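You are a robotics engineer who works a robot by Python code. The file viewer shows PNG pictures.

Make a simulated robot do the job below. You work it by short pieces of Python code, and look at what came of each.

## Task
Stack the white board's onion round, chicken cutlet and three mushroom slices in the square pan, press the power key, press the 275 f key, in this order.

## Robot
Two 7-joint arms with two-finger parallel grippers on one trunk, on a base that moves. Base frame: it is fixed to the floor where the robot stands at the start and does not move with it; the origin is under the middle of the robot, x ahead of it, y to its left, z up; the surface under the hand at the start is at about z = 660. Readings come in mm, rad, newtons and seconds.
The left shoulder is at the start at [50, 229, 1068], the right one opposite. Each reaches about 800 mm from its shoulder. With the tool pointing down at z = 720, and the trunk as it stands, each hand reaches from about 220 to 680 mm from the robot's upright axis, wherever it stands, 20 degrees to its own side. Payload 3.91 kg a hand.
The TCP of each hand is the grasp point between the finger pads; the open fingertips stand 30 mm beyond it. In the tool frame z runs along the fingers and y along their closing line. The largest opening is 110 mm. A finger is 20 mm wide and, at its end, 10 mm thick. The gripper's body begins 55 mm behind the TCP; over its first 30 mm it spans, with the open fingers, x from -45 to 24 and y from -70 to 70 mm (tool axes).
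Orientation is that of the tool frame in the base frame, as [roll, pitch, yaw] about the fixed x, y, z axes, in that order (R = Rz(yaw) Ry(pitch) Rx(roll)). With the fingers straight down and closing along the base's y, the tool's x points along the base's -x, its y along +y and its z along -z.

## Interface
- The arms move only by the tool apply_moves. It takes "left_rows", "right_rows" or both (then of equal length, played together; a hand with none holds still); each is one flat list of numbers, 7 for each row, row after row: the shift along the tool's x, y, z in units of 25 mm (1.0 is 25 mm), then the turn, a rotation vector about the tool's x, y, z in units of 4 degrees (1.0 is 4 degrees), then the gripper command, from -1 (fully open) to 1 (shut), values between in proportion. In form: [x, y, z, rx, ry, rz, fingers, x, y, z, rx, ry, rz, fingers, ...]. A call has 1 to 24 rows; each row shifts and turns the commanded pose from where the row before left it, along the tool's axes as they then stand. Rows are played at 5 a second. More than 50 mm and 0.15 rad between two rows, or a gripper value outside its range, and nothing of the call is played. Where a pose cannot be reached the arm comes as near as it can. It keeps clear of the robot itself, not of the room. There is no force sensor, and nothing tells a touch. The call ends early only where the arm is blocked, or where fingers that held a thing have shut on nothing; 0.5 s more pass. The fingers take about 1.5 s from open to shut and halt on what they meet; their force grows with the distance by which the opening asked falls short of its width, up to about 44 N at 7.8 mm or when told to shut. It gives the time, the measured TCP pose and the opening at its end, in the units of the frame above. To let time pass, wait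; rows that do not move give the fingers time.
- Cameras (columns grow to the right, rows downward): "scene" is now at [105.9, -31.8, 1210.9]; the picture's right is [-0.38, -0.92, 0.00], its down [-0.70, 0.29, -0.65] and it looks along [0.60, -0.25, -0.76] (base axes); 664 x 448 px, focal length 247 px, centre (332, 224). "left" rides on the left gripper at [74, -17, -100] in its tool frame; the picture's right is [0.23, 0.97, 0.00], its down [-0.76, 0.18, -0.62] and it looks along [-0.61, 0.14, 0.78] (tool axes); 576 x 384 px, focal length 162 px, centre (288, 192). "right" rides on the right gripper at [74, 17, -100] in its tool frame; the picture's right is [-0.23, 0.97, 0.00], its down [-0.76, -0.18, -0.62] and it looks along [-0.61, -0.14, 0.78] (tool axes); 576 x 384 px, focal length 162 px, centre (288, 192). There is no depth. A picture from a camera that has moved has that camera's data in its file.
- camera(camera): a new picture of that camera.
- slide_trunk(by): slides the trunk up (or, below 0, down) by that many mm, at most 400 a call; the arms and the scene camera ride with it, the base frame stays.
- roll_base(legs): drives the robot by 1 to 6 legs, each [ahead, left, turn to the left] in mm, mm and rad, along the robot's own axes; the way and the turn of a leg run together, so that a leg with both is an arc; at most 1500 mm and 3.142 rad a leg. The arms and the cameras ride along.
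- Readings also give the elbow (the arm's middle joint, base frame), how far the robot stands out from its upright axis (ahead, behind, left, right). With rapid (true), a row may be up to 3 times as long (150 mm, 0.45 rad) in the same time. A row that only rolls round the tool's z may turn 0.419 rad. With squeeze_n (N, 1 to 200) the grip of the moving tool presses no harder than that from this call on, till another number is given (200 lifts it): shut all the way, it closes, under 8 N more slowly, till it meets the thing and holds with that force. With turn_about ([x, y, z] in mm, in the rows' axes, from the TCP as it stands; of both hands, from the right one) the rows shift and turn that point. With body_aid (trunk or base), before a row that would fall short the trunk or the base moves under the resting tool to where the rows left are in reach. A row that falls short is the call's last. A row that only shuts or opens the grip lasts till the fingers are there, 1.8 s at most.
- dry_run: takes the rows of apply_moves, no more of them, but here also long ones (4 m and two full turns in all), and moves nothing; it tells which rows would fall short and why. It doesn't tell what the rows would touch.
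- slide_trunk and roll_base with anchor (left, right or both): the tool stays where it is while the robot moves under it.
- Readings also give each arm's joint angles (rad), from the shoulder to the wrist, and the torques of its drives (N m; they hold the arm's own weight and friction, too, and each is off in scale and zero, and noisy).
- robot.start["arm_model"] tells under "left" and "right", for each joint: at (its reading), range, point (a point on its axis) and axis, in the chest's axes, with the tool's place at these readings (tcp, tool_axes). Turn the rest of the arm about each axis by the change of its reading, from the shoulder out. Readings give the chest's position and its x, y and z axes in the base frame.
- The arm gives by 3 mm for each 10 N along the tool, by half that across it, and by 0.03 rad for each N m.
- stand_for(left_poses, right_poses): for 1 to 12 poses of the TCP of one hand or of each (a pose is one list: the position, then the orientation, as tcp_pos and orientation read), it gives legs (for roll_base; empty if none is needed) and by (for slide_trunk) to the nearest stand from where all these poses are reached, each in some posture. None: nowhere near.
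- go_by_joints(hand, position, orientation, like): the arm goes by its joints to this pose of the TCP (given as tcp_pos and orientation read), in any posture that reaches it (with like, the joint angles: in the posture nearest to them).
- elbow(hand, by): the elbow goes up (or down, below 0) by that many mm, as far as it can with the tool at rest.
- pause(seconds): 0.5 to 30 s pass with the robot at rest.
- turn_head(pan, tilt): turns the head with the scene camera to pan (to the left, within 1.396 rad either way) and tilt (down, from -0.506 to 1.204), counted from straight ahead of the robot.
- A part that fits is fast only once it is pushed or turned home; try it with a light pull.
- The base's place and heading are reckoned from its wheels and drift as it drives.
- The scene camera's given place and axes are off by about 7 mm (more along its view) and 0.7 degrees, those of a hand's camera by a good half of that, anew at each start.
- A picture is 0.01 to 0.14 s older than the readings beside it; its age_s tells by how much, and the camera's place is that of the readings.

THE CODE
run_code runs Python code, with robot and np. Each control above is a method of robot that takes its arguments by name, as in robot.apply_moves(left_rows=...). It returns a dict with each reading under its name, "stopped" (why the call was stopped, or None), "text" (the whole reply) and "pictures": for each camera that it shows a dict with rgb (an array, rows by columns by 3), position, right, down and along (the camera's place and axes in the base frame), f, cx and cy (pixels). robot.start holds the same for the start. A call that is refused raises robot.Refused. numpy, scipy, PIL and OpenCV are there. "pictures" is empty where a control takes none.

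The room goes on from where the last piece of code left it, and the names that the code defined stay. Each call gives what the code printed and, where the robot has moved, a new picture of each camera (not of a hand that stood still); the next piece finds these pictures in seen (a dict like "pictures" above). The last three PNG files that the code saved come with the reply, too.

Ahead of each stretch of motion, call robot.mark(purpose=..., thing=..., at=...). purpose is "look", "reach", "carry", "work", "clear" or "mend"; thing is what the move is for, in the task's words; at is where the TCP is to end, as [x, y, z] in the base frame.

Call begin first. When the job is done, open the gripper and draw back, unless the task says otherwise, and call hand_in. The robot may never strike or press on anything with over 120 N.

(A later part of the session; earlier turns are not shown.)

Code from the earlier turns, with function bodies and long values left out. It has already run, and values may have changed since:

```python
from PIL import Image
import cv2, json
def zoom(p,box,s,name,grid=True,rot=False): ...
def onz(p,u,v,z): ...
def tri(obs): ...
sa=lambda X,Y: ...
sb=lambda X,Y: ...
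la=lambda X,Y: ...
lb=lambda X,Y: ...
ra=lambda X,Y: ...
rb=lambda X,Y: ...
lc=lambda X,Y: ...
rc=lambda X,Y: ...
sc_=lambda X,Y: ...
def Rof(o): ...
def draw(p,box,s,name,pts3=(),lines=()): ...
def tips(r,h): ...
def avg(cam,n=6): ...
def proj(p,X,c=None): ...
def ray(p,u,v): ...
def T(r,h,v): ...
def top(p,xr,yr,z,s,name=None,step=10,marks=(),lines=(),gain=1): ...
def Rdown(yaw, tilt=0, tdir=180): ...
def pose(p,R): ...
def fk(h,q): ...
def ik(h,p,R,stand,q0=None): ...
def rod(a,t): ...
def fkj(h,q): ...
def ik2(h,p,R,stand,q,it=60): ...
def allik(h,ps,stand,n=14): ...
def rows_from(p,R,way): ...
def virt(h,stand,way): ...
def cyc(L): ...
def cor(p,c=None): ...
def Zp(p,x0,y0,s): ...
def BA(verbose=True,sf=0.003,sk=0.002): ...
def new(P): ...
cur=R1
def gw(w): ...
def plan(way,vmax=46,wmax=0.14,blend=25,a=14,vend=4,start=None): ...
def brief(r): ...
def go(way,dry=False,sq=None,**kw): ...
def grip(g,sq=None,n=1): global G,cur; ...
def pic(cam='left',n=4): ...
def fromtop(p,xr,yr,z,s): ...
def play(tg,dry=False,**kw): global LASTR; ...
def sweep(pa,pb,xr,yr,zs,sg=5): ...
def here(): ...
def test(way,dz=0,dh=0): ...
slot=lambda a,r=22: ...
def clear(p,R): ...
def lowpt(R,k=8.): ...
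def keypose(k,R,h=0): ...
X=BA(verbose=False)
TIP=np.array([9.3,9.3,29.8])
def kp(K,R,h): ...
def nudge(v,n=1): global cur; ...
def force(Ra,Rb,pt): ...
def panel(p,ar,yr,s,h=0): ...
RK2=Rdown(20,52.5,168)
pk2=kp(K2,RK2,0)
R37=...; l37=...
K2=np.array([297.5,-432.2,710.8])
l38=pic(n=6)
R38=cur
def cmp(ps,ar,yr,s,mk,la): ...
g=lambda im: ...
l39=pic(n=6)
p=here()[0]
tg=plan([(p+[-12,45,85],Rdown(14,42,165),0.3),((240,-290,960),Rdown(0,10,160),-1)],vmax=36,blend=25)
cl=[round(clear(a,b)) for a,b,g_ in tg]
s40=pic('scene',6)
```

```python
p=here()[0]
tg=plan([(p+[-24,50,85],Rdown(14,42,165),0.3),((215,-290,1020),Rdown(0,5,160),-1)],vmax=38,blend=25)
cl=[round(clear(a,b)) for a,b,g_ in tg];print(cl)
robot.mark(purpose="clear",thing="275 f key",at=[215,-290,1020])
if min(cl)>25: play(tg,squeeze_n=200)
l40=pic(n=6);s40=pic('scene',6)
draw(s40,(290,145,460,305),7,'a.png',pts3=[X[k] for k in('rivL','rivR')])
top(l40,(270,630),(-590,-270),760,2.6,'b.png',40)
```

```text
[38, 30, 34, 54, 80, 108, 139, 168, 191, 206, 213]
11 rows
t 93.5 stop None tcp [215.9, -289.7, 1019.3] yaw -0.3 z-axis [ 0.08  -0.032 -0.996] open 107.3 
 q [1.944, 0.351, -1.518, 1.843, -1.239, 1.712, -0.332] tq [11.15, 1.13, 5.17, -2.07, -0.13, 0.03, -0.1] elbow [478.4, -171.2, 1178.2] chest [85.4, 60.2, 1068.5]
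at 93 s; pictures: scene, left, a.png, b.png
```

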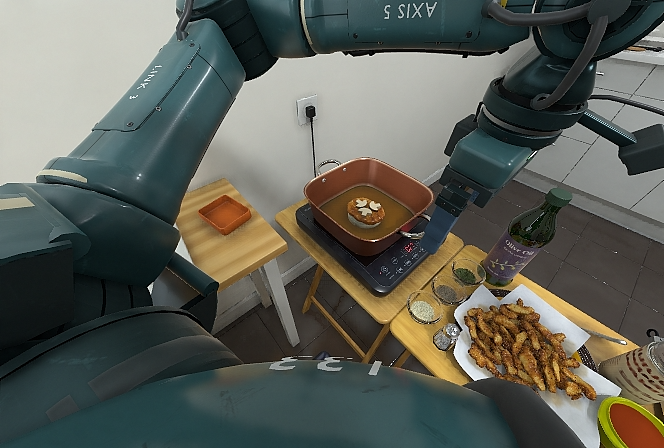

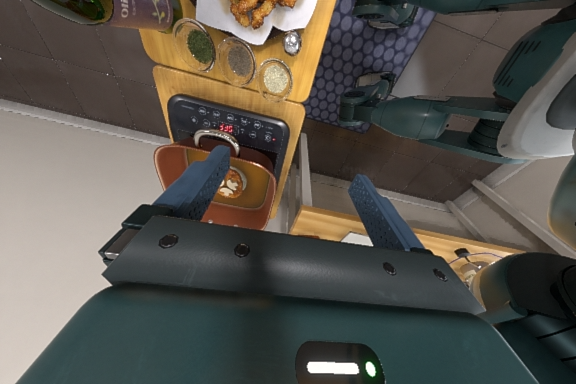

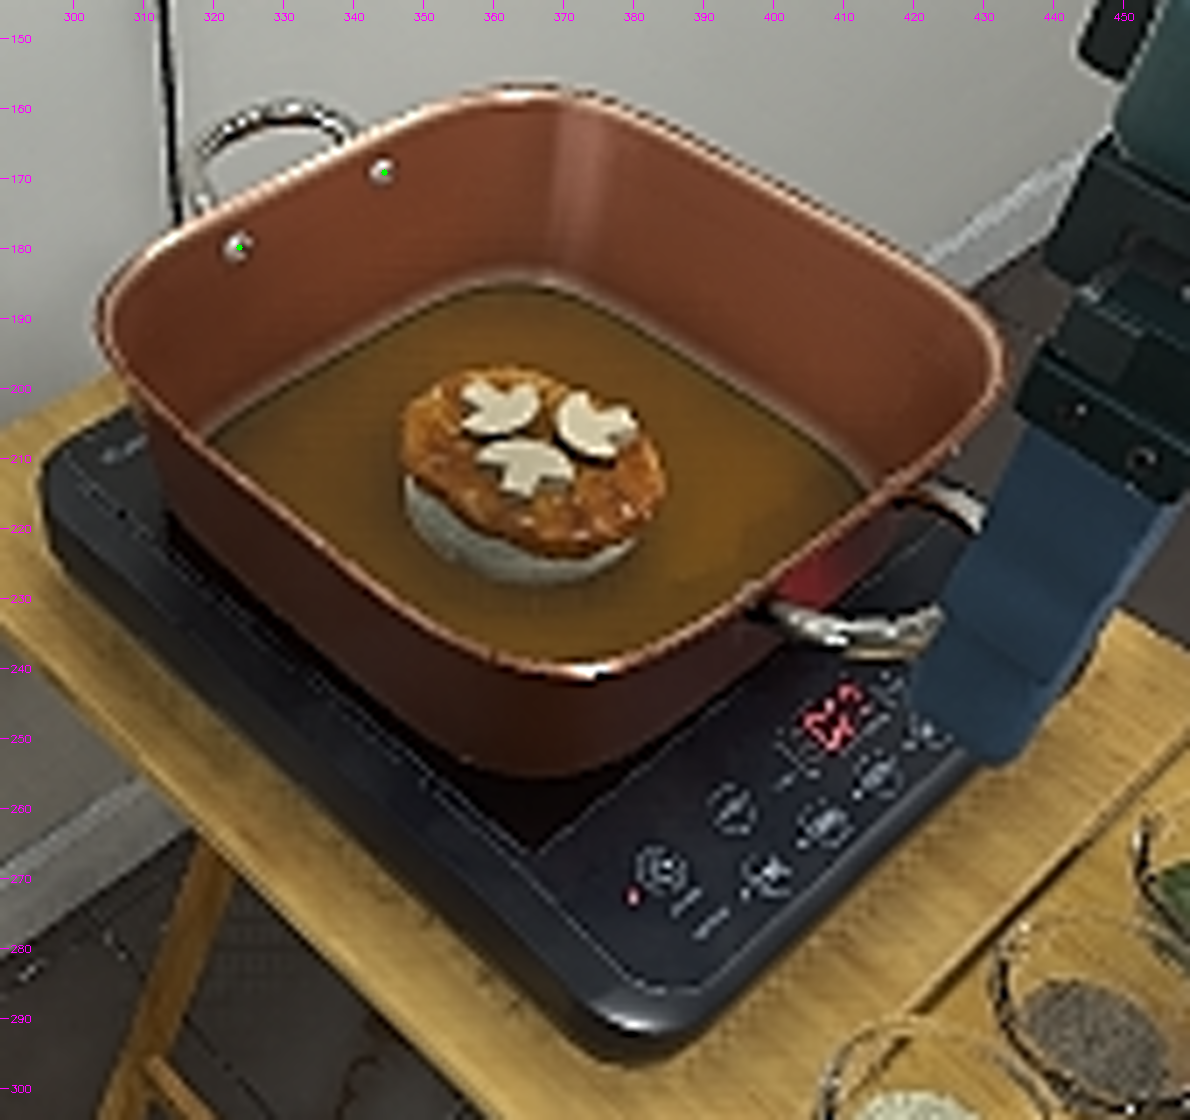

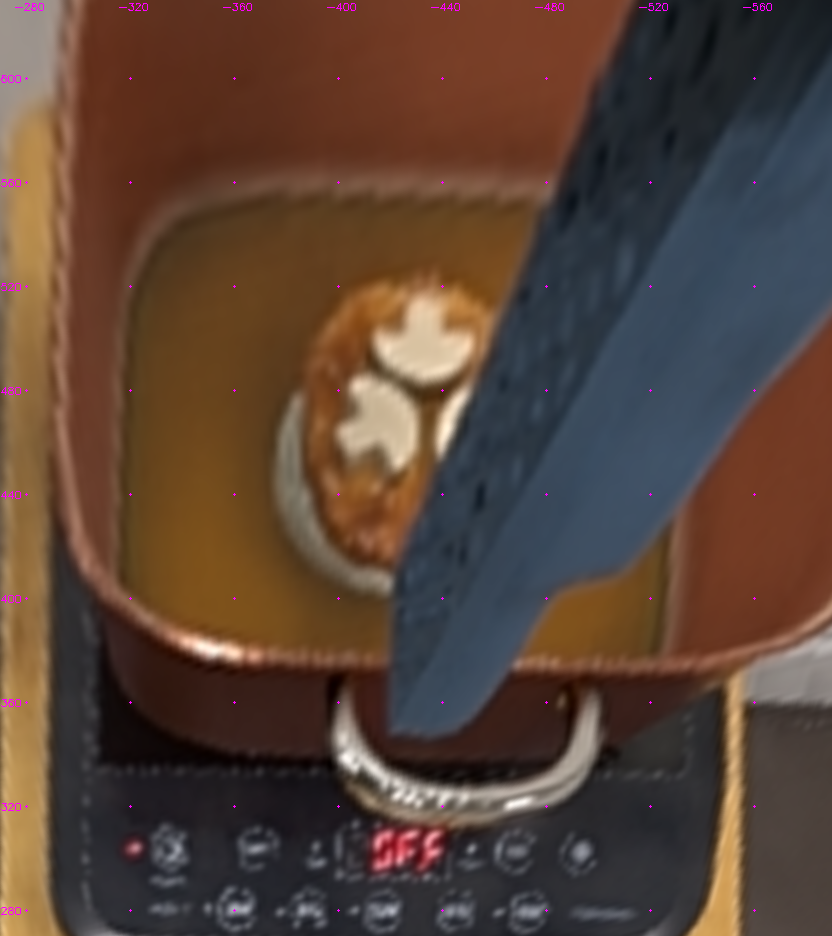

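Request:
hand_in()

```text
Handed in.
```

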